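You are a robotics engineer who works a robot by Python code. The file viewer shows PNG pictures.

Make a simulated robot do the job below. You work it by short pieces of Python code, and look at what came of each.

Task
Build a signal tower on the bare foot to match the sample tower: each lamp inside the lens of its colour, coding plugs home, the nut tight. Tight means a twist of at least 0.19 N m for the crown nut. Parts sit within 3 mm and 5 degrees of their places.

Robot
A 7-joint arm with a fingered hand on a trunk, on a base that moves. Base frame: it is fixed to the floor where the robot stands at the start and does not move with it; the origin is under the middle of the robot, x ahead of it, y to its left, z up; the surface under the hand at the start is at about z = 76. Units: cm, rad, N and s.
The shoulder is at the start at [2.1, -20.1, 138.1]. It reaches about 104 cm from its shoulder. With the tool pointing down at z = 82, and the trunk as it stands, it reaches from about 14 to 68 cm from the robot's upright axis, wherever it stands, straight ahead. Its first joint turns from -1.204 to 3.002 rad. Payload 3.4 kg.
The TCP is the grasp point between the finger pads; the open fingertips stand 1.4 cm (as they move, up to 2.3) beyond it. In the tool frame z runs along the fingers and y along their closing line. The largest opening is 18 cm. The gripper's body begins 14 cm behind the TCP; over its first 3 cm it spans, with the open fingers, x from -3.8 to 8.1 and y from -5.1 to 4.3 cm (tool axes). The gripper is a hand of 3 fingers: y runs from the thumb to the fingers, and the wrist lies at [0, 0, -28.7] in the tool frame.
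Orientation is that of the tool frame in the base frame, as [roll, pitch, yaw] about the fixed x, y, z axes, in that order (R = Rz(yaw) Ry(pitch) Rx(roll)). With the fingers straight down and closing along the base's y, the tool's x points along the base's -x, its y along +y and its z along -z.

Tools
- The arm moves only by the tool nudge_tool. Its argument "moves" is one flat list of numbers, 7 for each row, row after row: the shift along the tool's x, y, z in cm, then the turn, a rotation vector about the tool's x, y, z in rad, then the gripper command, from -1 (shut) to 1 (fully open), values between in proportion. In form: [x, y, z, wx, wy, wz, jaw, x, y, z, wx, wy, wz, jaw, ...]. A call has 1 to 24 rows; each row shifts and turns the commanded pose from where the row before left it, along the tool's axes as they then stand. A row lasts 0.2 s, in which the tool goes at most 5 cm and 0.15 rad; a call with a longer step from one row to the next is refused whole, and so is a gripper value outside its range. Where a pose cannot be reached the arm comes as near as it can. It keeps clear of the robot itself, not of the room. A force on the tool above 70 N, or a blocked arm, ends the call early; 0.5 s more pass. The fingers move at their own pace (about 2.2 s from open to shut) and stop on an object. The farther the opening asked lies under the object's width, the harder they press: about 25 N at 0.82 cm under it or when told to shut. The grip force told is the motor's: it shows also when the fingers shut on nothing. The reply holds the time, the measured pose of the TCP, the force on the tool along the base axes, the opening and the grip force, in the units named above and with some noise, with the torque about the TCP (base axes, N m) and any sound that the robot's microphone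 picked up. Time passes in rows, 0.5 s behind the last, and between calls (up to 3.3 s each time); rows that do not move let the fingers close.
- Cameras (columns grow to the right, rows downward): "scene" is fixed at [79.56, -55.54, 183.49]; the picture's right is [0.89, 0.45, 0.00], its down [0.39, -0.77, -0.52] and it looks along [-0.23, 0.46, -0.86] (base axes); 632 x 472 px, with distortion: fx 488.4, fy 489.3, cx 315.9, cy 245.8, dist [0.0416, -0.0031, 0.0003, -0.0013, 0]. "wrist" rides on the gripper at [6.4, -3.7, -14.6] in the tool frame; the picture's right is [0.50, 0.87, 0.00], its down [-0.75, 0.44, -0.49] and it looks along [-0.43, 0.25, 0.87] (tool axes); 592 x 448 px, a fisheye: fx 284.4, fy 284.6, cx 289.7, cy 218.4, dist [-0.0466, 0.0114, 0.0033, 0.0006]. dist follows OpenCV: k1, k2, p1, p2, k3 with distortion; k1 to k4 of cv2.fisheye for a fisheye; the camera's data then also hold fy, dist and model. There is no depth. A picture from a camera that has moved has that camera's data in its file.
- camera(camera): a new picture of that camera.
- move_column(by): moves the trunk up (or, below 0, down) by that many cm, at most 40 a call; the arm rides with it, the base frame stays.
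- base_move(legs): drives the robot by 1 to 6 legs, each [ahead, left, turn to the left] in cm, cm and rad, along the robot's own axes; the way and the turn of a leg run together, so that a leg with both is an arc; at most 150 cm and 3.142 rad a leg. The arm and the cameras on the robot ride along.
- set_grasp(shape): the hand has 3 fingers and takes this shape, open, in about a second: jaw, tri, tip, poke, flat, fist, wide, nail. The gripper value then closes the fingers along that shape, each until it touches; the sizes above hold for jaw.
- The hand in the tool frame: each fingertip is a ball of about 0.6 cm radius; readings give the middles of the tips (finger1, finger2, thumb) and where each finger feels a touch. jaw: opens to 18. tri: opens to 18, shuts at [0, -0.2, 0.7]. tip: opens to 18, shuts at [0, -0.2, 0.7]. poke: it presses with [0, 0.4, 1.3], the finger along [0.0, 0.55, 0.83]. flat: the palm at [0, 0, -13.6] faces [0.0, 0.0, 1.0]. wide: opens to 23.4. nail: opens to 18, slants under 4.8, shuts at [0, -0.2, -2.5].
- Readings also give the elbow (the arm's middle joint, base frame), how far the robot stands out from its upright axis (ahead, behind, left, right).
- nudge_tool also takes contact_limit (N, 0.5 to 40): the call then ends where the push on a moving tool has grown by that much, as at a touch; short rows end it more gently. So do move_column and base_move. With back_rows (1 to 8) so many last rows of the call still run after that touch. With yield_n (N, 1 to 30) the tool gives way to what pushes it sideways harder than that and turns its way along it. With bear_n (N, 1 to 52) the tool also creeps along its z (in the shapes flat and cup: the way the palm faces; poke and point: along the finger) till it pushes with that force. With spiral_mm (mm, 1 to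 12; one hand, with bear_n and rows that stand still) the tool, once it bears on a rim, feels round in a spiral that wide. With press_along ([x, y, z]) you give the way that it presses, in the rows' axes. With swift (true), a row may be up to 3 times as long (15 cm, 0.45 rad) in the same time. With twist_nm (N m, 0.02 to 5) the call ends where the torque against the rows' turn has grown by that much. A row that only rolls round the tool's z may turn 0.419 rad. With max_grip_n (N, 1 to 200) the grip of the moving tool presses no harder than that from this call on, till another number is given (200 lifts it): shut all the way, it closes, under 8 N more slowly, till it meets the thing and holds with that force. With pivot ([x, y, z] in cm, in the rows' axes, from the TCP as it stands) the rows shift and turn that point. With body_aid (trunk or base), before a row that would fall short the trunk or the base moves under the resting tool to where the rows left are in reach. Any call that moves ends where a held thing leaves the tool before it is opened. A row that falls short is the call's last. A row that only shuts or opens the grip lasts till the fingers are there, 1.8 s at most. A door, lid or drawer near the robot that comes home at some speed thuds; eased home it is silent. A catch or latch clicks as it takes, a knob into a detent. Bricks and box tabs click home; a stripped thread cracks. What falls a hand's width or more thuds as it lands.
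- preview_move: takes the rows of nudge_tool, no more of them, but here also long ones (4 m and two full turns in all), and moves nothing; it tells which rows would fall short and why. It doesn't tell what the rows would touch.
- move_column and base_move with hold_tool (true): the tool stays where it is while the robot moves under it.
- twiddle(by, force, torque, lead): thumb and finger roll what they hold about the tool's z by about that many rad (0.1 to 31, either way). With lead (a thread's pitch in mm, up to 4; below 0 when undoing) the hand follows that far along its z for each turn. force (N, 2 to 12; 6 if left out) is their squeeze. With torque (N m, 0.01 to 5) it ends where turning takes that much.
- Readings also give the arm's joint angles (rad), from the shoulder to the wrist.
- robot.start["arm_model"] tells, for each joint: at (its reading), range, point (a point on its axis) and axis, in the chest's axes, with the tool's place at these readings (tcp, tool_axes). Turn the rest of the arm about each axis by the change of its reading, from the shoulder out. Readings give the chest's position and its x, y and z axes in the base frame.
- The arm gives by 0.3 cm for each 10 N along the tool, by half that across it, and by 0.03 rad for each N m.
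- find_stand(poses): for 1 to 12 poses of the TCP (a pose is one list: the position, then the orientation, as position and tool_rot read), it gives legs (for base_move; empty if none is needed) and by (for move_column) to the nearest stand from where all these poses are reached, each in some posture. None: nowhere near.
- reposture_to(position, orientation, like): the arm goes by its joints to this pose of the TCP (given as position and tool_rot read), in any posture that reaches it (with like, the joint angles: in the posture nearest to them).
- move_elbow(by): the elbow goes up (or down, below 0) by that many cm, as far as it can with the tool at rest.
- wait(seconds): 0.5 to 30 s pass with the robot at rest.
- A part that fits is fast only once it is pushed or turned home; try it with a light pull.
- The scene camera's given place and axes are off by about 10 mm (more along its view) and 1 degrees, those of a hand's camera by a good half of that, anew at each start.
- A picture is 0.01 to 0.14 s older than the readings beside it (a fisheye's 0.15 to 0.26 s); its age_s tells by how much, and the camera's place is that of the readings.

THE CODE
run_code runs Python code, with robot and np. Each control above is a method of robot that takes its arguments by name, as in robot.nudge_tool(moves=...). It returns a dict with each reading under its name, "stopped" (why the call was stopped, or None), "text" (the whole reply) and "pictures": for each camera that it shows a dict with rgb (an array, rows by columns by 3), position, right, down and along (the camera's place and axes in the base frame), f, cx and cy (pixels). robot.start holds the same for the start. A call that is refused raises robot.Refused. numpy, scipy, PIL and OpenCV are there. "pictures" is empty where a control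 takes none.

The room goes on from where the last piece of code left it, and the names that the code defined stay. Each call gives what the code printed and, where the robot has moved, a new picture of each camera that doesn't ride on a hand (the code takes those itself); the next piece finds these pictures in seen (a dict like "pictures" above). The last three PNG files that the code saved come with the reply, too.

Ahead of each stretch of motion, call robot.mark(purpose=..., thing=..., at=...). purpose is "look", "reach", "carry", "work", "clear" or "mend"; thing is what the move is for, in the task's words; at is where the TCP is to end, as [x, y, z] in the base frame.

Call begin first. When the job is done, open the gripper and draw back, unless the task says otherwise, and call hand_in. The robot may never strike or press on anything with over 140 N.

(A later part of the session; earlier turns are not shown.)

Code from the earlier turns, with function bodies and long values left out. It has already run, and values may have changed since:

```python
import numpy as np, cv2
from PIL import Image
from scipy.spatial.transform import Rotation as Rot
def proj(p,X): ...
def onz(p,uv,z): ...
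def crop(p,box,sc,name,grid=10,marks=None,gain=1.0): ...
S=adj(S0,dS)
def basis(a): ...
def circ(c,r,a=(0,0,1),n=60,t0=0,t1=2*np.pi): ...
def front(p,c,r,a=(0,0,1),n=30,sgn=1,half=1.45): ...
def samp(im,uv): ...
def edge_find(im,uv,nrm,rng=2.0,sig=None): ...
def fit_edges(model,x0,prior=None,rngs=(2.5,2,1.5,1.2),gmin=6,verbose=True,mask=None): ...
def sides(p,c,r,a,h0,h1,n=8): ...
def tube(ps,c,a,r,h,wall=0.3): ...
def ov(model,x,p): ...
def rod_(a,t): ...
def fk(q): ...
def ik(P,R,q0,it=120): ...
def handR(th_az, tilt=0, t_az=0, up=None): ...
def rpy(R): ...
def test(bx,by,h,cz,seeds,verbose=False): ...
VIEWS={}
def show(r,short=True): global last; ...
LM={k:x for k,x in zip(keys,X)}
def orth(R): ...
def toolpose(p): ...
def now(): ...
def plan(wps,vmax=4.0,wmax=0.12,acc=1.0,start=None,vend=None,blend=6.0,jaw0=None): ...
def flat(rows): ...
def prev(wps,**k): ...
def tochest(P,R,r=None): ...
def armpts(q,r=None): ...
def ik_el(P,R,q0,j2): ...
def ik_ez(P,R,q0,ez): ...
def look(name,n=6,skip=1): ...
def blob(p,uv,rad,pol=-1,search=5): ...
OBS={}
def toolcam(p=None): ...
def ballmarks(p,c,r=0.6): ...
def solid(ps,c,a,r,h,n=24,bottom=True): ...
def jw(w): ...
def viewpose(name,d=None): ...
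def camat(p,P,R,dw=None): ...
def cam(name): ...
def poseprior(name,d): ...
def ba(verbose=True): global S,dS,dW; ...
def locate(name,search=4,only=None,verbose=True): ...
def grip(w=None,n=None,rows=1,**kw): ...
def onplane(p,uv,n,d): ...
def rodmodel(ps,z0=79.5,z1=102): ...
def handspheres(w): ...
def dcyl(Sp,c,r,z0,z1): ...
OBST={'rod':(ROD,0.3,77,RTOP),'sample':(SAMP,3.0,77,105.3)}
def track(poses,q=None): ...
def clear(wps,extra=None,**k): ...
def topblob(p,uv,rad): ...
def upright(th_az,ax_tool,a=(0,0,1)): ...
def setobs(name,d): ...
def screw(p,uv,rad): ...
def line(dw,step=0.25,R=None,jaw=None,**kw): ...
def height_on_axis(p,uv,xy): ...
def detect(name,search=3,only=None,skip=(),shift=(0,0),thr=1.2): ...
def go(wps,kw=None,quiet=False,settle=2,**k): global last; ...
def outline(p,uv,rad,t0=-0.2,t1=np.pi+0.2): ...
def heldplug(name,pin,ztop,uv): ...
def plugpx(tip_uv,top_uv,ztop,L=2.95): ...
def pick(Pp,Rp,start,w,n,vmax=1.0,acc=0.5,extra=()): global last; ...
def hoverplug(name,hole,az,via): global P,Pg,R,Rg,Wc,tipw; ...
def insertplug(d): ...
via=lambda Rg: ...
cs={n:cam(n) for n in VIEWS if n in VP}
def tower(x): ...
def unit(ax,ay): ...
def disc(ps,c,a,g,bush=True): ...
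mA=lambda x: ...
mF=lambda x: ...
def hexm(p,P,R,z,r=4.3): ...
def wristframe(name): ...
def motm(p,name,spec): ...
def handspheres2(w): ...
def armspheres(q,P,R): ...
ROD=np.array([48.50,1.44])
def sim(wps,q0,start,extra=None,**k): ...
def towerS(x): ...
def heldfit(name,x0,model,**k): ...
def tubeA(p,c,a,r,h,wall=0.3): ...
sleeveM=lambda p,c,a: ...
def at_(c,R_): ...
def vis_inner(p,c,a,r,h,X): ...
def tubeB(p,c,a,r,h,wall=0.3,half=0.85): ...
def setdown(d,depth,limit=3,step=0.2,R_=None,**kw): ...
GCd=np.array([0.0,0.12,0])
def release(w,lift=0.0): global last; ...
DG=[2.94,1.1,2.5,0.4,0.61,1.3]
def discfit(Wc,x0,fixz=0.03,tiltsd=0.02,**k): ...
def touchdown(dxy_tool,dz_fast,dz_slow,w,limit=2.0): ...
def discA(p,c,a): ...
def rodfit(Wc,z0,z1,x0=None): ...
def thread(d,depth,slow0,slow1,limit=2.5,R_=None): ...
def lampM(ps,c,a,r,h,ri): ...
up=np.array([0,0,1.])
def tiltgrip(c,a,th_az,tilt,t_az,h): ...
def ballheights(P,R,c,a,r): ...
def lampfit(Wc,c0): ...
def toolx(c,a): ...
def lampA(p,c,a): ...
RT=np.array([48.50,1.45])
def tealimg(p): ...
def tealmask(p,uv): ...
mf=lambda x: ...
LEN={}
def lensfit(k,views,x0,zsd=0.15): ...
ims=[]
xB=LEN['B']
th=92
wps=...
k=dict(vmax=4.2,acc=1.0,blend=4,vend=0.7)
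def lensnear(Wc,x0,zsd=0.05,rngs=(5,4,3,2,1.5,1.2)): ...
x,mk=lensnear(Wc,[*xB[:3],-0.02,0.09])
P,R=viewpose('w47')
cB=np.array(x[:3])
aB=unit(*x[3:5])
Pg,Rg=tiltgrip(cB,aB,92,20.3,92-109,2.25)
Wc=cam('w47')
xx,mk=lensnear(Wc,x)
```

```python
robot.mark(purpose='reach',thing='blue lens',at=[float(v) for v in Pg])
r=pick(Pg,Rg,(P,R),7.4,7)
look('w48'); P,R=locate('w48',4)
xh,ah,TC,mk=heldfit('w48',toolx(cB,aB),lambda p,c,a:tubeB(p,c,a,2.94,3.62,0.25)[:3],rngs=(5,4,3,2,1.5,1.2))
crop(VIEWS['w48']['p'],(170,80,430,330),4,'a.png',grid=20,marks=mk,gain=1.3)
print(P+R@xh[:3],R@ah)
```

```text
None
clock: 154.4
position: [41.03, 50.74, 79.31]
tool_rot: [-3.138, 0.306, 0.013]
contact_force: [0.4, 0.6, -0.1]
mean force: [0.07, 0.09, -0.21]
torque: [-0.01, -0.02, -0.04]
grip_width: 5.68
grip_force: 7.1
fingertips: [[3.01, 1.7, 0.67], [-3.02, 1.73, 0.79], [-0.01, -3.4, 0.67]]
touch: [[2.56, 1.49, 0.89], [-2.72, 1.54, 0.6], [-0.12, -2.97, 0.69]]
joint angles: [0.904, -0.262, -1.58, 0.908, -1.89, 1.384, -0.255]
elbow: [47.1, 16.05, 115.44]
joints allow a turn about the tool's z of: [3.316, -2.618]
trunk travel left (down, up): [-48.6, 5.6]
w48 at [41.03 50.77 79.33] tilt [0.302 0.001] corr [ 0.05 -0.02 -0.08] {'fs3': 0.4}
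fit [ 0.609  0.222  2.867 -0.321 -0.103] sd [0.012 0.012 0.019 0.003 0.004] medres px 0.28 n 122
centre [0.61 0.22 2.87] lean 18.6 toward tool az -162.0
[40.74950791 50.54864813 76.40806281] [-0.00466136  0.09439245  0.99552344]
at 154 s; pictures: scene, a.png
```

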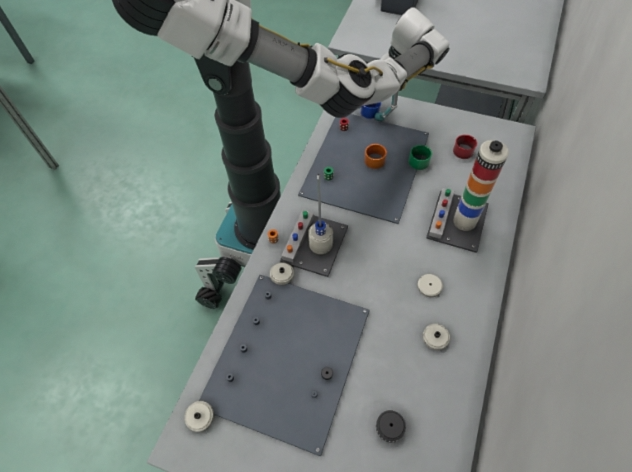

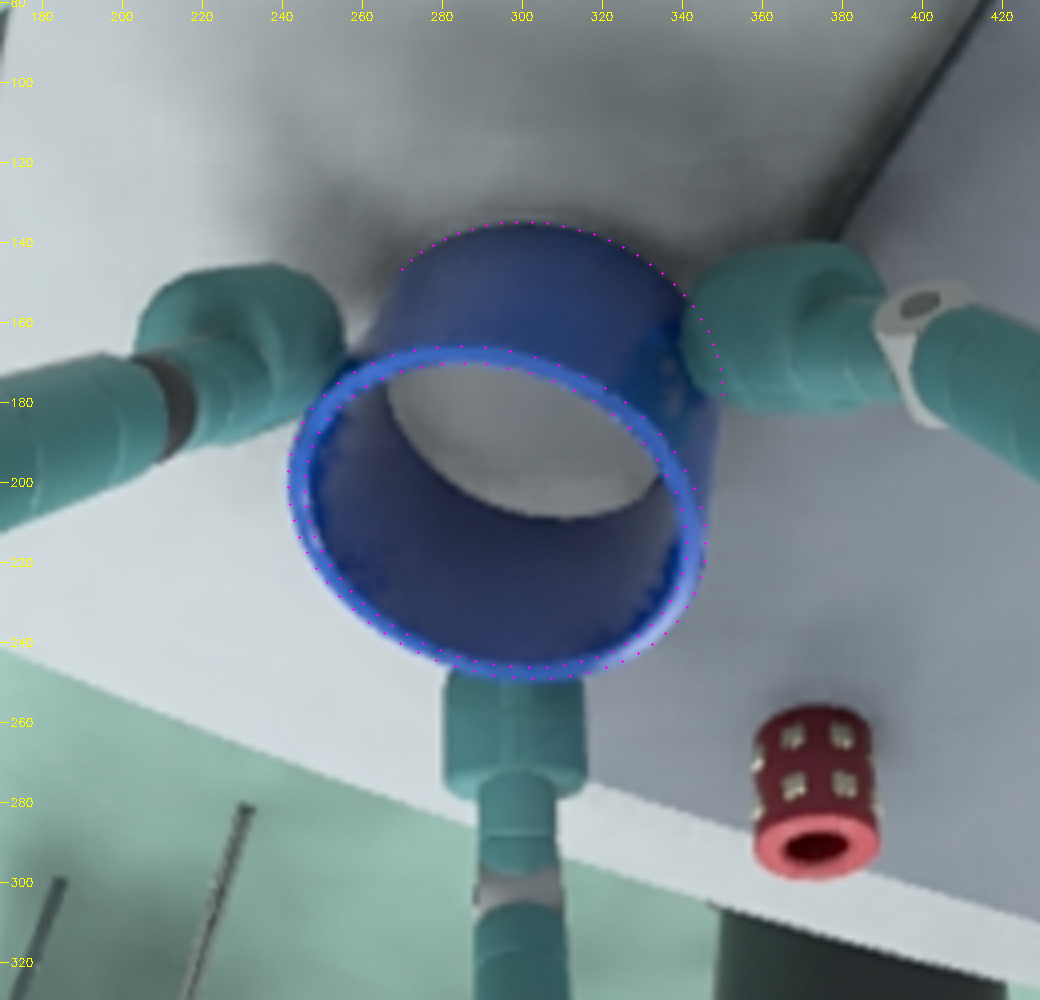

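```python
HC=xh[:3].copy(); HA=ah.copy()
for nm in('w47','w48'):
    Wc=cam(nm); 
    c0=onz(Wc,(366,257.5) if nm=='w47' else (373.5,291),76.4+2.7); print(c0)
    c0=np.ravel(c0)
    cR,mk=lampfit(Wc,[c0[0],c0[1],76.4]); print(nm,cR)
lampR=cR.copy()
for th in (100,108,116):
    Ru=upright(th,HA); print(th,'lean az',np.degrees(np.arctan2(-Ru[1,2],-Ru[0,2])).round(0))
    wps=[(P+np.array([0,0,8]),None,None),(at_([45,28,104],Ru),Ru,None),(at_([RT[0]+0.3,RT[1]+6,107.5],Ru),Ru,None),(at_([RT[0]+0.3,RT[1],106.3],Ru),Ru,None)]
    q,ps=sim(wps,last['joint angles'],(P,R),jaw0=jw(5.7),vmax=4.5,acc=1.0)
    q2,ps2=sim([(at_([RT[0]+0.8,RT[1],100],Ru),Ru,None),(at_([RT[0]+0.8,RT[1],88],Ru),Ru,None),(at_([RT[0],RT[1],84],Ru),Ru,None),(at_([RT[0],RT[1],82.5],Ru),Ru,None)],q,ps,jaw0=jw(5.7),vmax=1.5,acc=0.6)
```

```text
[[36.48598422 40.85047943 79.1       ]]
fit [36.319 40.853] sd [0.009 0.008] medres px 0.16 n 80
w47 [36.31943173 40.85328148 76.4       ]
[[36.31903016 40.97296262 79.1       ]]
fit [36.261 40.897] sd [0.008 0.009] medres px 0.19 n 81
w48 [36.26078938 40.89690354 76.4       ]
100 lean az -8.0
19 rows {'hand-rod': (3.8, 18), 'hand-table': (1.9, 0)} q [ 1.12  1.15 -1.14  2.07 -1.41  1.79 -0.68] margin [1.8 0.2 1.  0.4 1.  0.2 2.3] elbow [ 42. -31. 131.] err 0.0
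18 rows {'hand-rod': (0.7, 16), 'hand-stack': (0.3, 17), 'hand-lamp': (1.3, 17)} q [ 0.8   1.05 -1.33  1.83 -1.76  1.41 -0.86] margin [1.9 1.4 1.2 0.4 1.1 0.2 2.1] elbow [ 41. -29. 124.] err 0.0
108 lean az 0.0
19 rows {'hand-rod': (3.8, 18), 'hand-table': (1.9, 0)} q [ 1.15  1.12 -1.16  2.07 -1.43  1.83 -0.79] margin [1.8 0.2 1.  0.4 1.  0.2 2.2] elbow [ 43. -31. 131.] err 0.0
18 rows {'hand-rod': (0.7, 16), 'hand-stack': (0.3, 17), 'hand-lamp': (1.3, 17)} q [ 0.83  1.02 -1.36  1.82 -1.78  1.45 -0.96] margin [1.8 1.4 1.2 0.4 1.1 0.2 2. ] elbow [ 42. -29. 123.] err 0.0
116 lean az 8.0
19 rows {'hand-rod': (3.8, 18), 'hand-table': (1.9, 0)} q [ 1.18  1.08 -1.19  2.07 -1.44  1.86 -0.89] margin [1.7 0.2 1.  0.4 1.  0.1 2.1] elbow [ 44. -30. 131.] err 0.0
18 rows {'hand-rod': (0.7, 16), 'hand-stack': (0.3, 17), 'hand-lamp': (1.3, 17)} q [ 0.86  0.99 -1.39  1.83 -1.81  1.48 -1.06] margin [1.8 1.4 1.2 0.4 1.1 0.2 1.9] elbow [ 43. -28. 123.] err 0.0
at 154 s; pictures: none, as the robot has not moved
```

```python
Ru=upright(108,HA)
wps=[(P+np.array([0,0,8]),None,None),(at_([45,28,104],Ru),Ru,None),(at_([RT[0]+0.3,RT[1]+6,107.5],Ru),Ru,None),(at_([RT[0]+0.3,RT[1],106.3],Ru),Ru,None)]
prev(wps,start=(P,R),vmax=4.5,acc=1.0)
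robot.mark(purpose='carry',thing='blue lens',at=[float(v) for v in at_([RT[0],RT[1],82.55],Ru)])
r=go(wps,start=(P,R),vmax=4.5,acc=1.0)
look('w49'); P,R=locate('w49',4)
xh,ah,TC,mk=heldfit('w49',xh,lambda p,c,a:tubeB(p,c,a,2.94,3.62,0.25),rngs=(5,4,3,2,1.5,1.2))
Wc=cam('w49')
crop(VIEWS['w49']['p'],(170,80,430,330),4,'a.png',grid=20,marks=mk+[proj(Wc,[[RT[0],RT[1],z] for z in (104.4,100,90,85.5)])],gain=1.3)
print(P+R@xh[:3],R@ah)
```

```text
19 rows: every row is in reach
fingertips at the last pose, as now bent (base frame): [[52.1, 0.6, 107.5], [46.7, -1.2, 109.3], [47.9, 4.5, 108.9]]
21 rows; stopped None
clock: 159.6
position: [49.0, 1.38, 109.3]
tool_rot: [-3.04, 0.308, 0.335]
contact_force: [-0.7, -0.4, 0.4]
mean force: [-0.01, -0.28, -0.27]
torque: [-0.01, 0.01, -0.01]
grip_width: 5.72
grip_force: 7.0
fingertips: [[2.91, 1.66, 0.73], [-3.02, 1.73, 0.79], [-0.01, -3.4, 0.67]]
touch: [[2.55, 1.51, 0.82], [-2.71, 1.47, 0.66], [-0.07, -2.99, 0.62]]
joint angles: [1.196, 1.094, -1.215, 2.079, -1.421, 1.819, -0.75]
elbow: [44.42, -30.42, 131.75]
joints allow a turn about the tool's z of: [3.665, -2.269]
trunk travel left (down, up): [-48.6, 5.6]
w49 at [ 49.04   1.34 109.27] tilt [0.318 0.004] corr [ 0.12 -0.15 -0.03] {'p2': 0.3, 'nut': 0.4, 'laO': 1.2, 'm1b': 0.5, 'm2a': 0.8, 'fs1': 0.7, 'fs2': 0.3, 'fs3': 0.7}
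fit [ 0.552  0.221  2.901 -0.309 -0.104] sd [0.008 0.008 0.018 0.001 0.002] medres px 0.19 n 144
centre [0.55 0.22 2.9 ] lean 18.1 toward tool az -161.0
[ 48.68347476   1.29077031 106.3265237 ] [0.00849018 0.00497115 0.9999509 ]
at 160 s; pictures: scene, a.png
```

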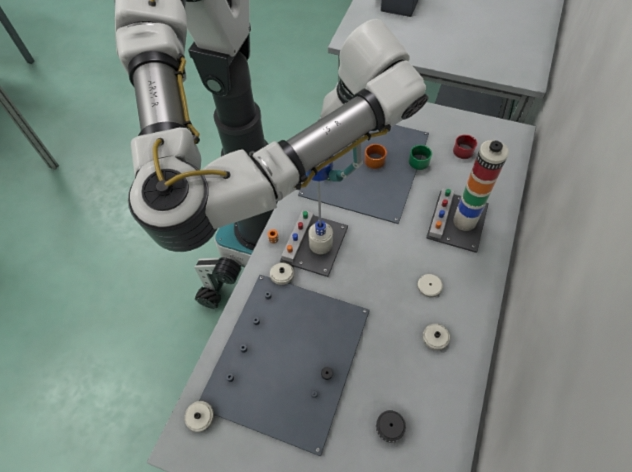

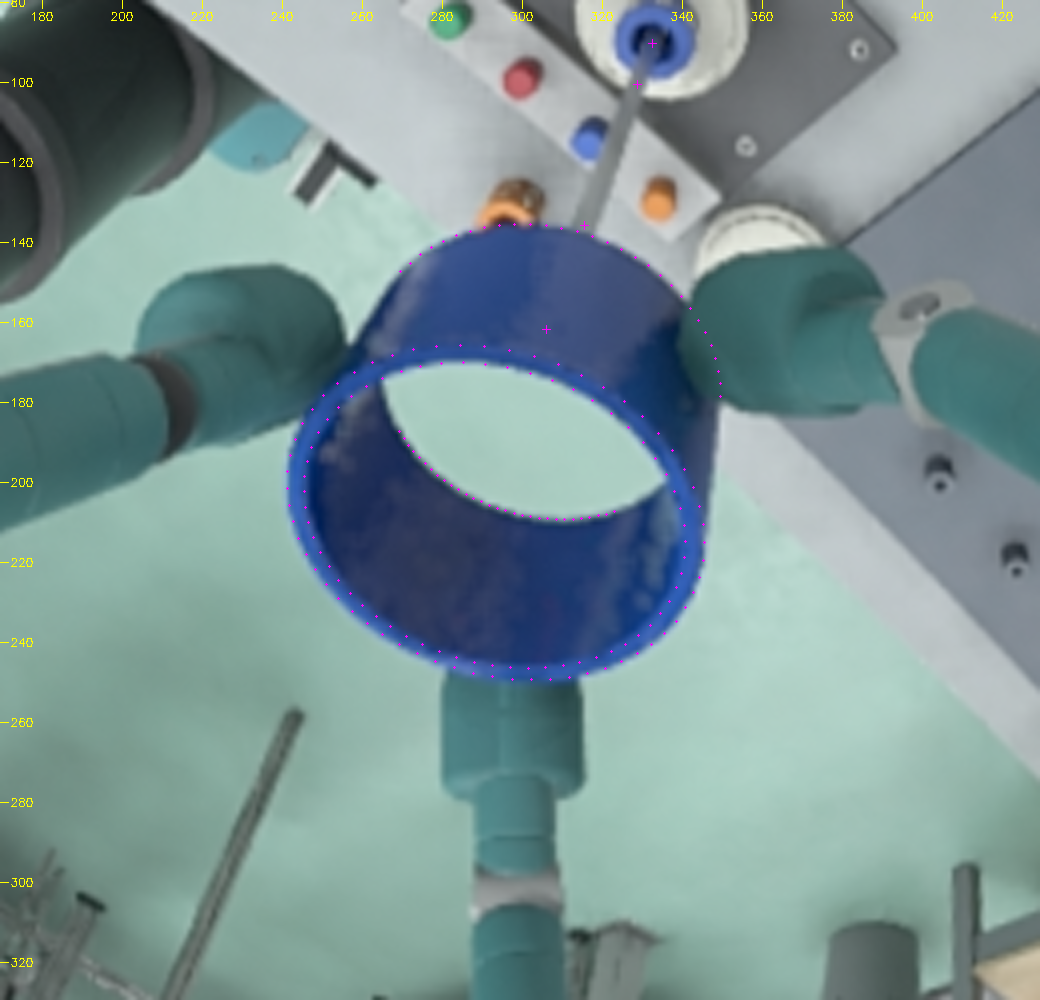

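```python
HC=xh[:3].copy(); HA=ah.copy(); Ru=upright(108,HA)
wps=[(at_([RT[0]+0.9,RT[1],101],Ru),Ru,None),(at_([RT[0]+0.9,RT[1],89.5],Ru),Ru,None),(at_([RT[0]+0.1,RT[1],86],Ru),Ru,None),(at_([RT[0],RT[1],83.9],Ru),Ru,None)]
sim(wps,last['joint angles'],(P,R),jaw0=jw(5.7),vmax=1.8,acc=0.6,vend=0.4,blend=2)
r=go(wps,start=(P,R),vmax=1.8,acc=0.6,vend=0.4,blend=2)
look('w50'); P,R=locate('w50',4)
xh,ah,TC,mk=heldfit('w50',xh,lambda p,c,a:tubeB(p,c,a,2.94,3.62,0.25),rngs=(3,2,1.5,1.2))
Wc=cam('w50')
crop(VIEWS['w50']['p'],(200,70,400,270),5,'a.png',grid=20,marks=mk+[proj(Wc,circ([RT[0],RT[1],82.5],2.94,up,60)),proj(Wc,circ([RT[0],RT[1],85.5],1.33,up,30))],gain=1.3)
print(P+R@xh[:3],R@ah)
```

```text
16 rows {'hand-rod': (0.5, 15), 'hand-stack': (1.6, 15), 'hand-lamp': (1.4, 15)} q [ 0.88  1.03 -1.4   1.86 -1.77  1.44 -0.93] margin [1.8 1.4 1.2 0.4 1.1 0.2 2.1] elbow [ 43. -29. 124.] err 0.0
18 rows; stopped None
clock: 163.3
position: [49.04, 1.56, 86.75]
tool_rot: [-3.034, 0.291, 0.33]
contact_force: [-0.2, 1.2, 0.1]
mean force: [0.03, -0.1, -0.41]
torque: [-0.01, -0.05, -0.04]
grip_width: 5.68
grip_force: 7.1
fingertips: [[2.99, 1.55, 0.66], [-3.02, 1.73, 0.79], [-0.01, -3.4, 0.67]]
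touch: [[2.55, 1.52, 0.78], [-2.72, 1.51, 0.66], [-0.07, -2.99, 0.65]]
joint angles: [0.901, 1.03, -1.408, 1.876, -1.763, 1.445, -0.911]
elbow: [42.77, -29.14, 123.82]
joints allow a turn about the tool's z of: [3.84, -2.094]
trunk travel left (down, up): [-48.6, 5.6]
w50 at [48.97  1.52 86.89] tilt [ 0.305 -0.009] corr [0.18 0.01 0.07] {'p1': 0.3, 'p2': 0.1, 'nut': 0.2, 'laO': 1.1, 'm1a': 1.0, 'm2a': 0.7, 'fs1': 0.1, 'fs2': 0.5, 'fs3': 0.1}
fit [ 0.574  0.208  2.812 -0.313 -0.105] sd [0.01  0.009 0.019 0.002 0.003] medres px 0.24 n 139
centre [0.57 0.21 2.81] lean 18.3 toward tool az -161.0
[48.68962294  1.52750639 84.02082723] [-0.00811731 -0.00509263  0.99995338]
at 163 s; pictures: scene, a.png
```

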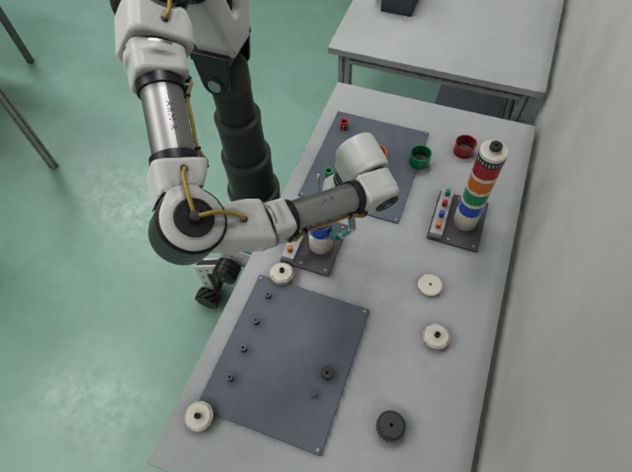

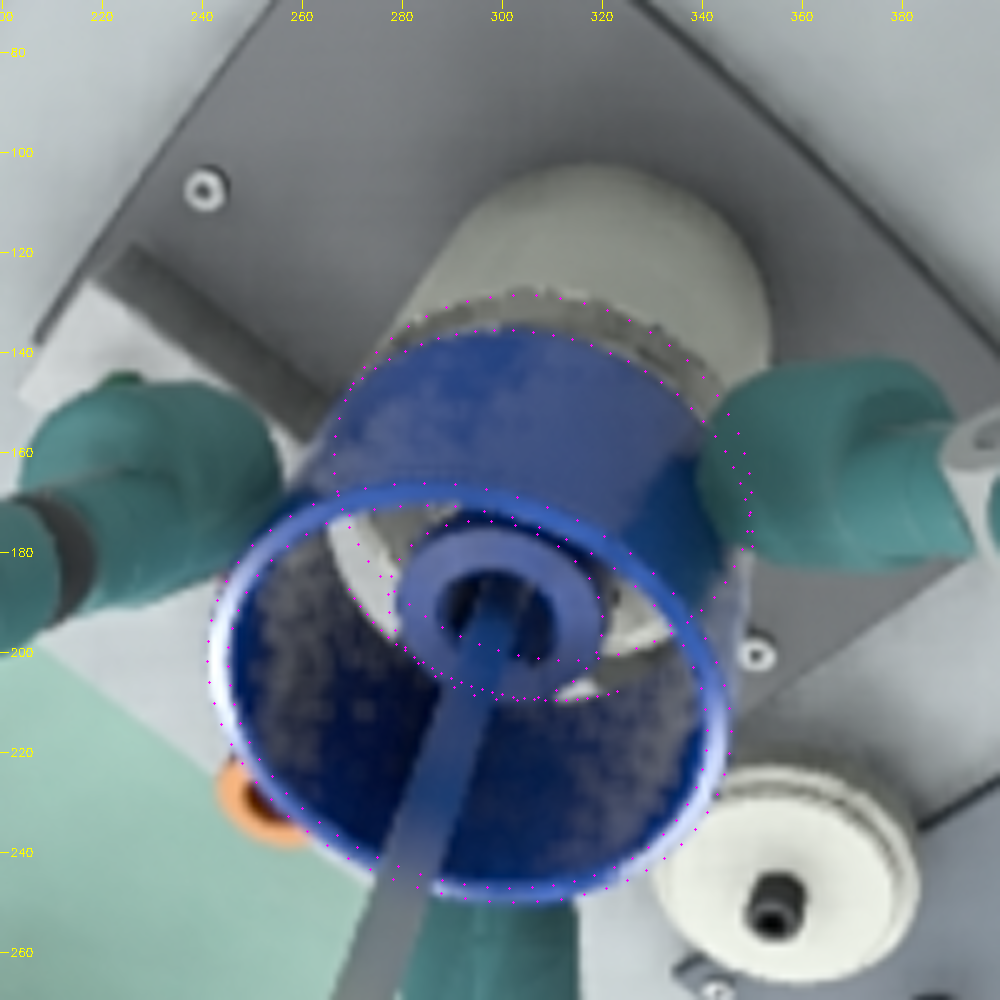

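```python
def stackfit(Wc,zs,rodz=None,lamp=None,x0=None,zlo=77.5,zhi=82.0):
    def m(x):
        c=lambda z:np.array([x[0],x[1],z]); o=[(Wc,front(Wc,c(z),2.94,up,40,half=1.0)) for z in zs]
        if zlo: o+=[(Wc,q) for q in sides(Wc,c(0),2.94,up,zlo,zhi)]
        if rodz: o+=[(Wc,q) for q in sides(Wc,c(0),0.28,up,*rodz)]
        if lamp: o+=[(Wc,circ(c(lamp),1.33,up,40)),(Wc,circ(c(lamp),0.74,up,24))]
        return o
    x=fit_edges(m,RT if x0 is None else x0,rngs=(3,2,1.5,1.2),mask=tealmask); return x,ov(m,x,Wc)
x1,mk1=stackfit(Wc,[76.75])
x2,mk2=stackfit(Wc,[],zlo=None,rodz=(87,92))
m=lambda x:[(Wc,circ(x[:3],1.33,up,40)),(Wc,circ(x[:3],0.74,up,24))]
x3=fit_edges(m,[RT[0],RT[1],85.5],rngs=(3,2,1.5,1.2))
crop(VIEWS['w50']['p'],(200,70,400,270),5,'a.png',grid=20,marks=mk1+mk2+ov(m,x3,Wc),gain=1.3)
```

```text
fit [48.533  1.443] sd [0.007 0.008] medres px 0.1 n 40
fit [48.633  1.481] sd [0.27  0.168] medres px 0.25 n 12
fit [48.209  1.205 85.089] sd [0.036 0.021 0.056] medres px 0.16 n 50
at 163 s; pictures: a.png
```

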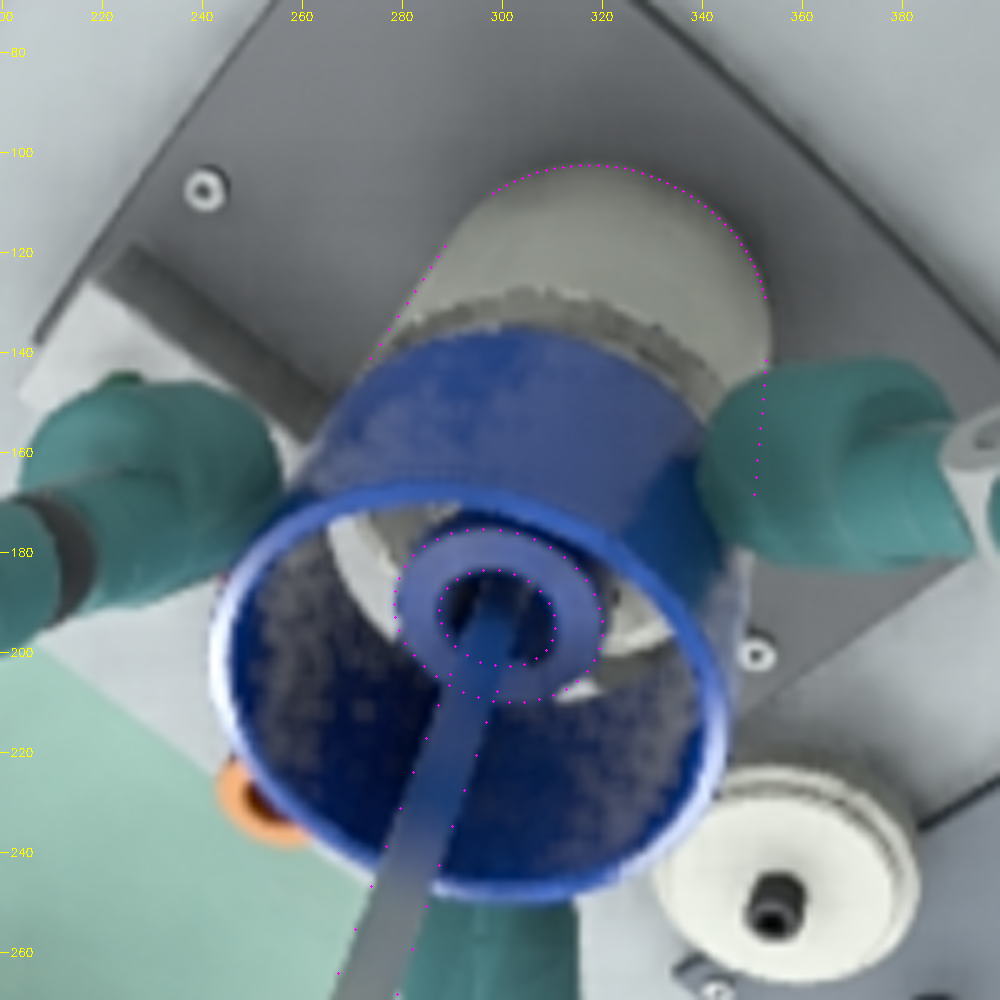

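```python
c=P+R@xh[:3]; d=np.array([48.51,1.44])-c[:2]; print(d)
r=setdown(d,2.0,limit=3)
look('w51'); P,R=locate('w51',4)
xh2,ah2,TC,mk=heldfit('w51',xh,lambda p,c,a:tubeB(p,c,a,2.94,3.62,0.25),rngs=(3,2,1.5,1.2))
Wc=cam('w51')
crop(VIEWS['w51']['p'],(200,70,400,290),5,'a.png',grid=20,marks=mk,gain=1.3)
print(P+R@xh2[:3],R@ah2)
```

```text
[-0.17962294 -0.08750639]
clock: 165.8
position: [48.76, 1.47, 85.61]
tool_rot: [-3.033, 0.291, 0.33]
contact_force: [-0.1, 0.8, 1.6]
torque: [0.02, 0.0, -0.01]
grip_width: 5.78
grip_force: 6.8
fingertips: [[2.93, 1.65, 0.67], [-3.12, 1.71, 0.73], [-0.06, -3.41, 0.62]]
touch: [[2.57, 1.46, 0.8], [-2.82, 1.5, 0.59], [-0.11, -3.02, 0.56]]
joint angles: [0.883, 1.023, -1.415, 1.861, -1.778, 1.424, -0.92]
elbow: [42.68, -29.39, 123.73]
joints allow a turn about the tool's z of: [4.014, -2.094]
trunk travel left (down, up): [-48.4, 5.9]
stopped in row 10: the force on the tool changed by as much as was asked; the commanded pose now lies on the row's line, as far along as the tool got
w51 at [48.79  1.45 85.49] tilt [ 0.306 -0.01 ] corr [0.01 0.01 0.03] {'p1': 0.2, 'nut': 0.2, 'laO': 0.2, 'm1a': 0.5, 'm2a': 0.6, 'fs1': 0.2, 'fs2': 0.5, 'fs3': 0.2}
fit [ 0.555  0.187  2.772 -0.323 -0.1  ] sd [0.012 0.009 0.019 0.003 0.003] medres px 0.27 n 134
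centre [0.56 0.19 2.77] lean 18.7 toward tool az -163.0
[48.50432001  1.47479608 82.67125089] [-0.0150279  -0.01411945  0.99978668]
at 166 s; pictures: scene, a.png
```

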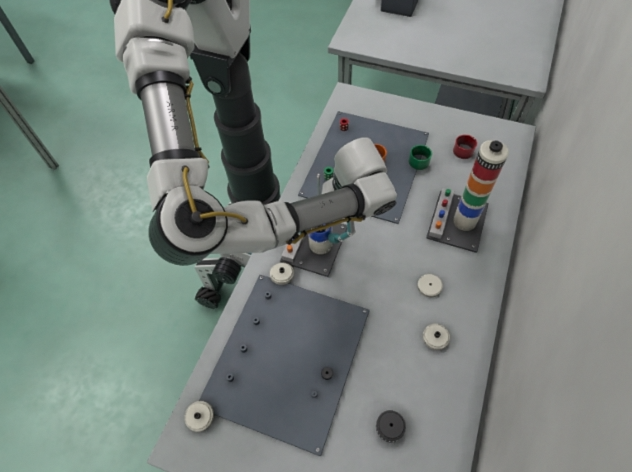

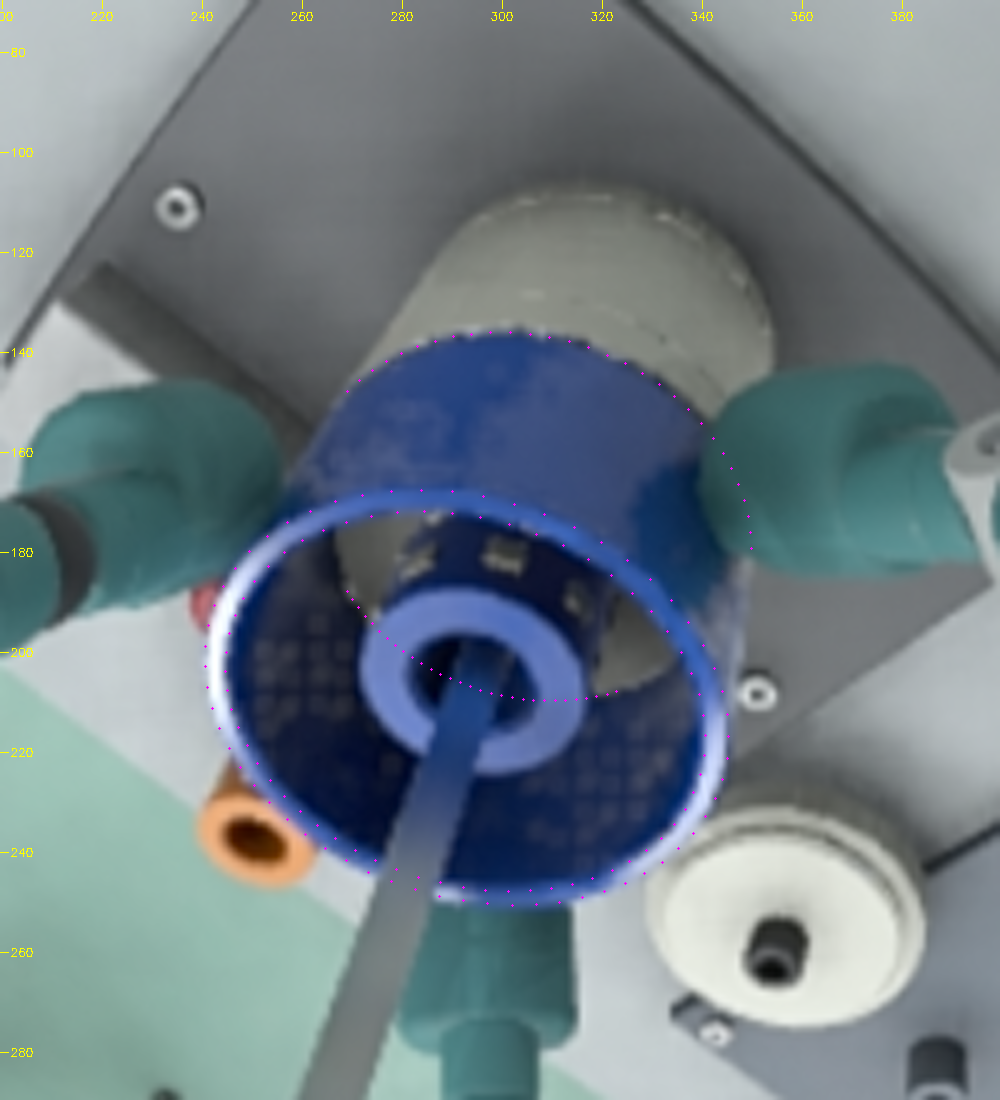

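```python
robot.mark(purpose='clear',thing='blue lens',at=[float(P[0]+1.5),float(P[1]),float(P[2]+4)])
r=release(7.4)
look('w52',skip=2); P,R=locate('w52',4); Wc=cam('w52')
m=lambda x:tubeB(Wc,x[:3],unit(*x[3:5]),2.94,3.62,0.25)[:3]+[(Wc,q) for q in sides(Wc,x[:3],2.94,unit(*x[3:5]),0.3,3.3)]
xl=fit_edges(m,[48.5,1.45,82.6,0,0],rngs=(3,2,1.5,1.2),mask=tealmask)
xd,mk=discfit(Wc,[43.81,-10.44,77.62,-0.02,0.157],fixz=0.05,tiltsd=0.02,rngs=(4,3,2,1.5,1.2))
crop(VIEWS['w52']['p'],(200,70,400,290),5,'a.png',grid=20,marks=mk+ov(m,xl,Wc),gain=1.3)
print(DG); print(GCd)
```

```text
released 7.36 [0.3, 0.3, 0.7] [48.73, 1.44, 85.57] None None
w52 at [48.77  1.41 85.45] tilt [ 0.306 -0.009] corr [ 0.01 -0.01  0.03] {'p1': 0.1, 'nut': 0.3, 'laO': 0.2, 'm1a': 1.0, 'm2a': 0.6, 'fs1': 0.4, 'fs2': 0.5, 'fs3': 0.1}
fit [48.625  1.497 82.772 -0.023 -0.013] sd [0.015 0.012 0.018 0.002 0.003] medres px 0.31 n 134
fit [ 43.753 -10.554  77.53   -0.013   0.157] sd [0.048 0.059 0.069 0.006 0.006] medres px 0.16 n 118
[2.94, 1.1, 2.5, 0.4, 0.61, 1.3]
[0.   0.12 0.  ]
at 167 s; pictures: scene, a.png
```

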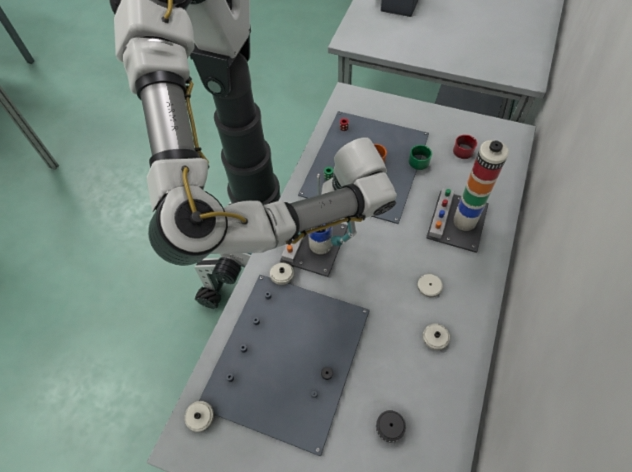

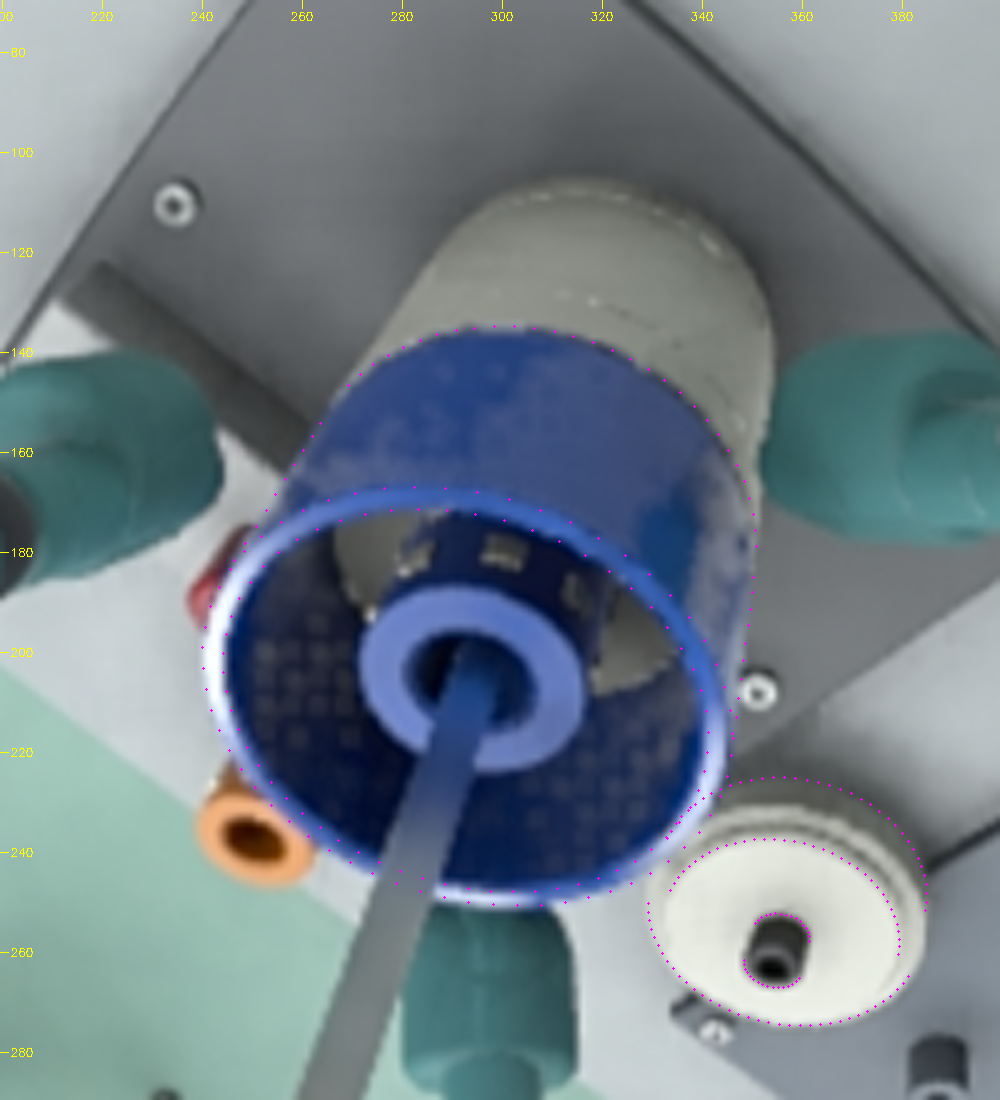

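```python
OBST['stack']=(OBST['stack'][0],2.95,77,86.25)
cD=np.array([43.78,-10.5,77.58]); aD=unit(-0.015,0.157)
for th in (96,108,120):
    Rd=handR(th,up=aD); Ph=cD+aD*(1.88+3.2)-Rd@GCd
    wps=[(P+np.array([0.5,0,3.6]),None,None),(P+np.array([8.5,-1.5,4.6]),None,jw(7.4)),(np.array([56.5,-9.5,89.5]),Rd,jw(4.5)),(np.array([46,-11.5,87]),Rd,jw(2.8)),(Ph,Rd,jw(2.6))]
    q,ps=sim(wps,last['joint angles'],(P,R),vmax=3.0,acc=0.7,blend=3)
    sim([(cD+aD*1.88,Rd,None)],q,ps,jaw0=jw(2.3))
```

```text
17 rows {'hand-rod': (0.5, 0), 'hand-stack': (0.6, 0), 'hand-lamp': (2.3, 0), 'hand-table': (4.7, 16)} q [ 0.76  1.3  -1.52  2.19 -2.29  1.27 -0.48] margin [1.9 1.2 1.  0.3 0.6 0.5 1.9] elbow [ 35. -35. 128.] err 0.0
3 rows {'hand-rod': (2.0, 0), 'hand-stack': (2.9, 1), 'hand-lamp': (4.6, 2), 'hand-table': (1.6, 2), 'arm-rod': (5.2, 2)} q [ 0.73  1.27 -1.54  2.12 -2.33  1.21 -0.48] margin [1.9 1.3 1.  0.3 0.5 0.8 2.5] elbow [ 35. -35. 127.] err 0.0
17 rows {'hand-rod': (0.3, 16), 'hand-stack': (0.6, 0), 'hand-lamp': (2.3, 0), 'hand-table': (4.7, 16)} q [ 0.77  1.3  -1.53  2.19 -2.29  1.26 -0.68] margin [1.9 1.2 1.  0.3 0.6 0.5 1.9] elbow [ 35. -35. 128.] err 0.0
3 rows {'hand-rod': (0.5, 0), 'hand-stack': (4.1, 1), 'hand-lamp': (5.7, 2), 'hand-table': (1.6, 2), 'arm-rod': (5.2, 2)} q [ 0.74  1.27 -1.55  2.12 -2.33  1.2  -0.69] margin [1.9 1.3 1.  0.3 0.5 0.8 2.3] elbow [ 35. -35. 127.] err 0.0
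17 rows {'hand-rod': (-0.3, 16), 'hand-stack': (0.6, 0), 'hand-lamp': (2.3, 0), 'hand-table': (4.8, 16)} q [ 0.78  1.3  -1.54  2.19 -2.29  1.26 -0.89] margin [1.9 1.2 1.  0.3 0.6 0.5 1.9] elbow [ 35. -35. 129.] err 0.0
3 rows {'hand-rod': (-0.1, 0), 'hand-stack': (5.4, 1), 'hand-table': (1.6, 2), 'arm-rod': (5.2, 2)} q [ 0.75  1.27 -1.57  2.12 -2.33  1.2  -0.89] margin [1.9 1.3 1.  0.3 0.5 0.8 2.1] elbow [ 35. -35. 127.] err 0.0
at 167 s; pictures: none, as the robot has not moved
```

```python
for th in (60,70,80,88):
    Rd=handR(th,up=aD); Ph=cD+aD*(1.88+3.2)-Rd@GCd
    wps=[(P+np.array([0.5,0,3.6]),None,None),(P+np.array([8.5,-1.5,4.6]),None,jw(7.4)),(np.array([56.5,-10.5,89.5]),Rd,jw(4.5)),(np.array([46,-12,87]),Rd,jw(2.8)),(Ph,Rd,jw(2.6))]
    print(th)
    q,ps=sim(wps[:2],last['joint angles'],(P,R),vmax=3.0,acc=0.7,blend=3)
    q,ps=sim(wps[2:],q,ps,vmax=3.0,acc=0.7,blend=3)
    sim([(cD+aD*1.88,Rd,None)],q,ps,jaw0=jw(2.3))
```

```text
60
8 rows {'hand-rod': (0.5, 0), 'hand-stack': (0.6, 0), 'hand-lamp': (2.3, 0)} q [ 1.    0.99 -1.36  1.66 -1.68  1.54 -1.09] margin [2.  1.4 1.2 0.6 1.1 0.5 1.9] elbow [ 45. -28. 125.] err 0.0
18 rows {'hand-rod': (3.5, 17), 'hand-stack': (2.6, 17), 'hand-lamp': (4.1, 17), 'hand-table': (4.8, 17)} q [ 0.73  1.3  -1.48  2.19 -2.29  1.27  0.14] margin [1.9 1.2 1.1 0.3 0.6 0.5 1.9] elbow [ 35. -35. 128.] err 0.0
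3 rows {'hand-rod': (3.7, 0), 'hand-stack': (1.4, 1), 'hand-lamp': (3.1, 2), 'hand-table': (1.7, 2), 'arm-rod': (5.2, 2)} q [ 0.69  1.27 -1.5   2.12 -2.33  1.21  0.14] margin [1.8 1.3 1.1 0.3 0.5 0.8 2.9] elbow [ 35. -35. 127.] err 0.0
70
8 rows {'hand-rod': (0.5, 0), 'hand-stack': (0.6, 0), 'hand-lamp': (2.3, 0)} q [ 1.    0.99 -1.36  1.66 -1.68  1.54 -1.09] margin [2.  1.4 1.2 0.6 1.1 0.5 1.9] elbow [ 45. -28. 125.] err 0.0
16 rows {'hand-rod': (3.5, 15), 'hand-stack': (2.5, 15), 'hand-lamp': (4.1, 15), 'hand-table': (4.8, 15)} q [ 0.74  1.3  -1.49  2.19 -2.29  1.27 -0.03] margin [1.9 1.2 1.1 0.3 0.6 0.5 1.9] elbow [ 35. -35. 128.] err 0.0
3 rows {'hand-rod': (3.7, 0), 'hand-stack': (1.4, 1), 'hand-lamp': (3.1, 2), 'hand-table': (1.6, 2), 'arm-rod': (5.2, 2)} q [ 0.7   1.27 -1.51  2.12 -2.33  1.21 -0.03] margin [1.9 1.3 1.1 0.3 0.5 0.8 3. ] elbow [ 35. -35. 127.] err 0.0
80
8 rows {'hand-rod': (0.5, 0), 'hand-stack': (0.6, 0), 'hand-lamp': (2.3, 0)} q [ 1.    0.99 -1.36  1.66 -1.68  1.54 -1.09] margin [2.  1.4 1.2 0.6 1.1 0.5 1.9] elbow [ 45. -28. 125.] err 0.0
15 rows {'hand-rod': (4.0, 14), 'hand-stack': (2.8, 14), 'hand-lamp': (4.4, 14), 'hand-table': (4.7, 14)} q [ 0.74  1.3  -1.5   2.19 -2.29  1.27 -0.2 ] margin [1.9 1.2 1.1 0.3 0.6 0.5 1.9] elbow [ 35. -35. 128.] err 0.0
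3 rows {'hand-rod': (4.1, 0), 'hand-stack': (1.8, 1), 'hand-lamp': (3.4, 2), 'hand-table': (1.6, 2), 'arm-rod': (5.2, 2)} q [ 0.71  1.27 -1.52  2.12 -2.33  1.21 -0.2 ] margin [1.9 1.3 1.  0.3 0.5 0.8 2.8] elbow [ 35. -35. 127.] err 0.0
88
8 rows {'hand-rod': (0.5, 0), 'hand-stack': (0.6, 0), 'hand-lamp': (2.3, 0)} q [ 1.    0.99 -1.36  1.66 -1.68  1.54 -1.09] margin [2.  1.4 1.2 0.6 1.1 0.5 1.9] elbow [ 45. -28. 125.] err 0.0
14 rows {'hand-rod': (2.9, 13), 'hand-stack': (3.1, 13), 'hand-lamp': (4.8, 13), 'hand-table': (4.7, 13)} q [ 0.75  1.3  -1.51  2.19 -2.29  1.27 -0.34] margin [1.9 1.2 1.1 0.3 0.6 0.5 1.9] elbow [ 35. -35. 128.] err 0.0
3 rows {'hand-rod': (3.0, 0), 'hand-stack': (2.3, 1), 'hand-lamp': (3.9, 2), 'hand-table': (1.6, 2), 'arm-rod': (5.2, 2)} q [ 0.72  1.27 -1.53  2.12 -2.33  1.21 -0.34] margin [1.9 1.3 1.  0.3 0.5 0.8 2.7] elbow [ 35. -35. 127.] err 0.0
at 167 s; pictures: none, as the robot has not moved
```

```python
print({k:np.round(v,2) for k,v in LM.items()})
th=83; Rd=handR(th,up=aD); Ph=cD+aD*(1.88+3.2)-Rd@GCd
wps=[(P+np.array([0.6,0,3.6]),None,None),(P+np.array([8.5,-1.5,4.6]),None,jw(7.4)),(np.array([56.5,-10.5,89.5]),handR(95,12,30),jw(4.5)),(np.array([46,-12,87]),Rd,jw(2.8)),(Ph,Rd,jw(2.6))]
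q,ps=sim(wps,last['joint angles'],(P,R),vmax=3.0,acc=0.7,blend=3)
print(globals().get('HOLES'),globals().get('H'))
prev(wps,start=(P,R),vmax=3.0,acc=0.7,blend=3)
rows,poses=plan(wps,start=(P,R),vmax=3.0,acc=0.7,blend=3)
for i,((Pp,Rp),row) in enumerate(zip(poses,rows)):
    H_=handspheres2((row[6]+1)*9); H_[:,:3]=Pp+H_[:,:3]@Rp.T
    print(i,Pp.round(1),round(dcyl(H_,*OBST['rod']).min(),1),round(dcyl(H_,*OBST['stack']).min(),1))
```

```text
{'m1a': array([ 39.63, -13.66,  76.66]), 'm1b': array([ 66.03, -10.45,  76.64]), 'm1c': array([ 69.83, -42.36,  76.65]), 'm2a': array([36.32, 14.01, 76.66]), 'fs1': array([46.55, -5.66, 76.92]), 'fs2': array([51.27,  8.62, 76.93]), 'fs3': array([44.92,  7.85, 76.92]), 'h1': array([43.02, -4.62, 78.71]), 'h2': array([42.59, -1.06, 78.7 ]), 'h3': array([42.16,  2.52, 78.69]), 'h4': array([41.74,  6.1 , 78.7 ]), 'rodb': array([47.64,  1.27, 78.18]), 'rodt': array([ 47.49,   1.67, 104.42]), 'p1': array([ 43.71, -17.24,  78.01]), 'p2': array([ 44.54, -24.17,  78.01]), 'p3': array([ 45.35, -31.11,  78.01]), 'p4': array([ 46.19, -38.04,  78.01]), 'nut': array([ 64.75, -27.78,  77.98]), 'buz': array([ 81.33, -31.67,  78.69]), 'cap': array([77.4 ,  2.86, 77.05]), 'dA': array([ 43.79, -10.29,  78.71]), 'dB': array([52.07, -4.91, 79.25]), 'dC': array([83.15, -9.14, 78.51]), 'dD': array([ 44.8 , -47.97,  78.78]), 'plO': array([ 38.51, -41.33,  78.8 ]), 'plB': array([ 52.98, -46.74,  78.86]), 'plG': array([ 56.8 , -19.19,  79.44]), 'plR': array([56.78,  7.87, 78.79]), 'laO': array([36.46, -2.1 , 78.61]), 'laB': array([62.31,  7.08, 78.67]), 'sO': array([72.31, 18.17, 80.69]), 'sB': array([71.83, 21.68, 80.66]), 'sR': array([71.41, 25.23, 80.69]), 'sG': array([70.93, 28.7 , 80.65]), 'snut': array([ 77.71,  24.66, 105.17]), 'ss1': array([77.01, 17.11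, 76.93]), 'm2b': array([62.7 , 17.1 , 76.65]), 'm2c': array([57.42, 49.08, 76.8 ]), 'ss2': array([73.87, 30.72, 77.07])}
17 rows {'hand-rod': (0.5, 0), 'hand-stack': (0.6, 0), 'hand-lamp': (2.3, 0), 'hand-table': (4.7, 16)} q [ 0.74  1.3  -1.5   2.19 -2.29  1.27 -0.25] margin [1.9 1.2 1.1 0.3 0.6 0.5 1.9] elbow [ 35. -35. 128.] err 0.0
None None
17 rows: every row is in reach
fingertips at the last pose, as now bent (base frame): [[47.1, -12.3, 82.4], [39.8, -11.3, 82.2], [44.2, -5.5, 81.3]]
0 [48.9  1.4 86.1] 0.5 0.6
1 [49.1  1.4 87.5] 0.7 0.9
2 [50.   1.3 88.9] 1.5 1.9
3 [52.5  0.8 89.4] 2.9 2.7
4 [55.3  0.2 89.8] 4.6 3.9
5 [56.8 -1.4 89.9] 5.8 4.6
6 [57.  -4.  89.8] 6.1 4.7
7 [56.8 -6.9 89.7] 7.3 5.5
8 [56.1 -9.5 89.5] 7.8 6.7
9 [ 54.2 -10.8  89. ] 6.8 6.7
10 [ 51.4 -11.2  88.3] 5.2 6.0
11 [ 48.6 -11.6  87.6] 4.5 5.9
12 [ 46.5 -11.6  86.7] 4.5 5.9
13 [ 45.2 -11.1  85.4] 4.5 5.0
14 [ 44.5 -10.4  84.1] 4.3 4.0
15 [44.  -9.9 83.1] 4.0 3.3
16 [43.7 -9.6 82.6] 3.6 2.9
at 167 s; pictures: scene
```

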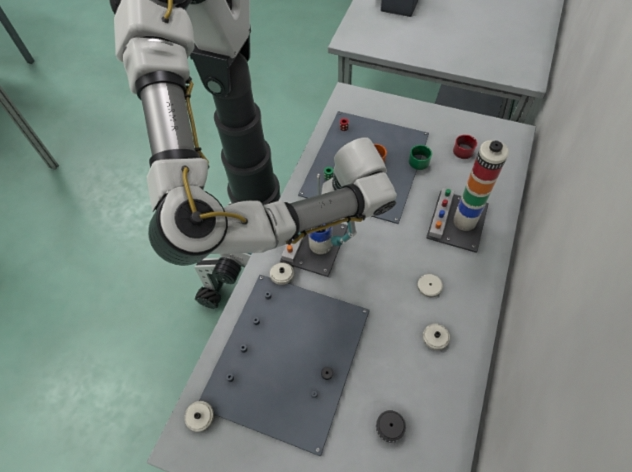

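```python
ex={'plug':(LM['h1'][:2],0.8,77,80.8),'strip':(LM['h1'][:2],2.0,76,78.75)}
q,ps=sim(wps,last['joint angles'],(P,R),vmax=3.0,acc=0.7,blend=3,extra=ex)
sim([(cD+aD*1.88,Rd,None)],q,ps,jaw0=jw(2.3),extra=ex)
```

```text
17 rows {'hand-rod': (0.5, 0), 'hand-stack': (0.6, 0), 'hand-lamp': (2.3, 0), 'hand-plug': (1.1, 16), 'hand-strip': (2.1, 16), 'hand-table': (4.7, 16)} q [ 0.74  1.3  -1.5   2.19 -2.29  1.27 -0.25] margin [1.9 1.2 1.1 0.3 0.6 0.5 1.9] elbow [ 35. -35. 128.] err 0.0
3 rows {'hand-rod': (3.7, 0), 'hand-stack': (1.9, 1), 'hand-lamp': (3.6, 2), 'hand-plug': (0.9, 0), 'hand-strip': (0.1, 2), 'hand-table': (1.6, 2), 'arm-rod': (5.2, 2)} q [ 0.71  1.27 -1.52  2.12 -2.33  1.21 -0.26] margin [1.9 1.3 1.  0.3 0.5 0.8 2.7] elbow [ 35. -35. 127.] err 0.0
at 167 s; pictures: none, as the robot has not moved
```

```python
th=66; Rd=handR(th,up=aD); Ph=cD+aD*(1.88+3.2)-Rd@GCd
wps=[(P+np.array([0.6,0,3.6]),None,None),(P+np.array([8.5,-1.5,4.6]),None,jw(7.4)),(np.array([56.5,-10.5,89.5]),handR(86,12,30),jw(4.5)),(np.array([46,-12,87]),Rd,jw(2.8)),(Ph,Rd,jw(2.6))]
q,ps=sim(wps,last['joint angles'],(P,R),vmax=3.0,acc=0.7,blend=3,extra=ex)
sim([(cD+aD*1.88,Rd,None)],q,ps,jaw0=jw(2.3),extra=ex)
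crop(VIEWS['w49']['p'],(260,60,420,180),6,'a.png',grid=20,marks=[proj(cam('w49'),circ([*LM['h1'][:2],78.7],2.0,up,40))],gain=1.2)
```

```text
17 rows {'hand-rod': (0.5, 0), 'hand-stack': (0.6, 0), 'hand-lamp': (2.3, 0), 'hand-plug': (1.6, 16), 'hand-strip': (2.3, 16), 'hand-table': (4.8, 16)} q [ 0.73  1.3  -1.49  2.19 -2.29  1.27  0.04] margin [1.9 1.2 1.1 0.3 0.6 0.5 1.9] elbow [ 35. -35. 128.] err 0.0
3 rows {'hand-rod': (3.6, 0), 'hand-stack': (1.4, 1), 'hand-lamp': (3.0, 2), 'hand-plug': (1.5, 0), 'hand-strip': (0.6, 2), 'hand-table': (1.6, 2), 'arm-rod': (5.2, 2)} q [ 0.7   1.27 -1.51  2.12 -2.33  1.21  0.04] margin [1.8 1.3 1.1 0.3 0.5 0.8 3. ] elbow [ 35. -35. 127.] err 0.0
at 167 s; pictures: a.png
```

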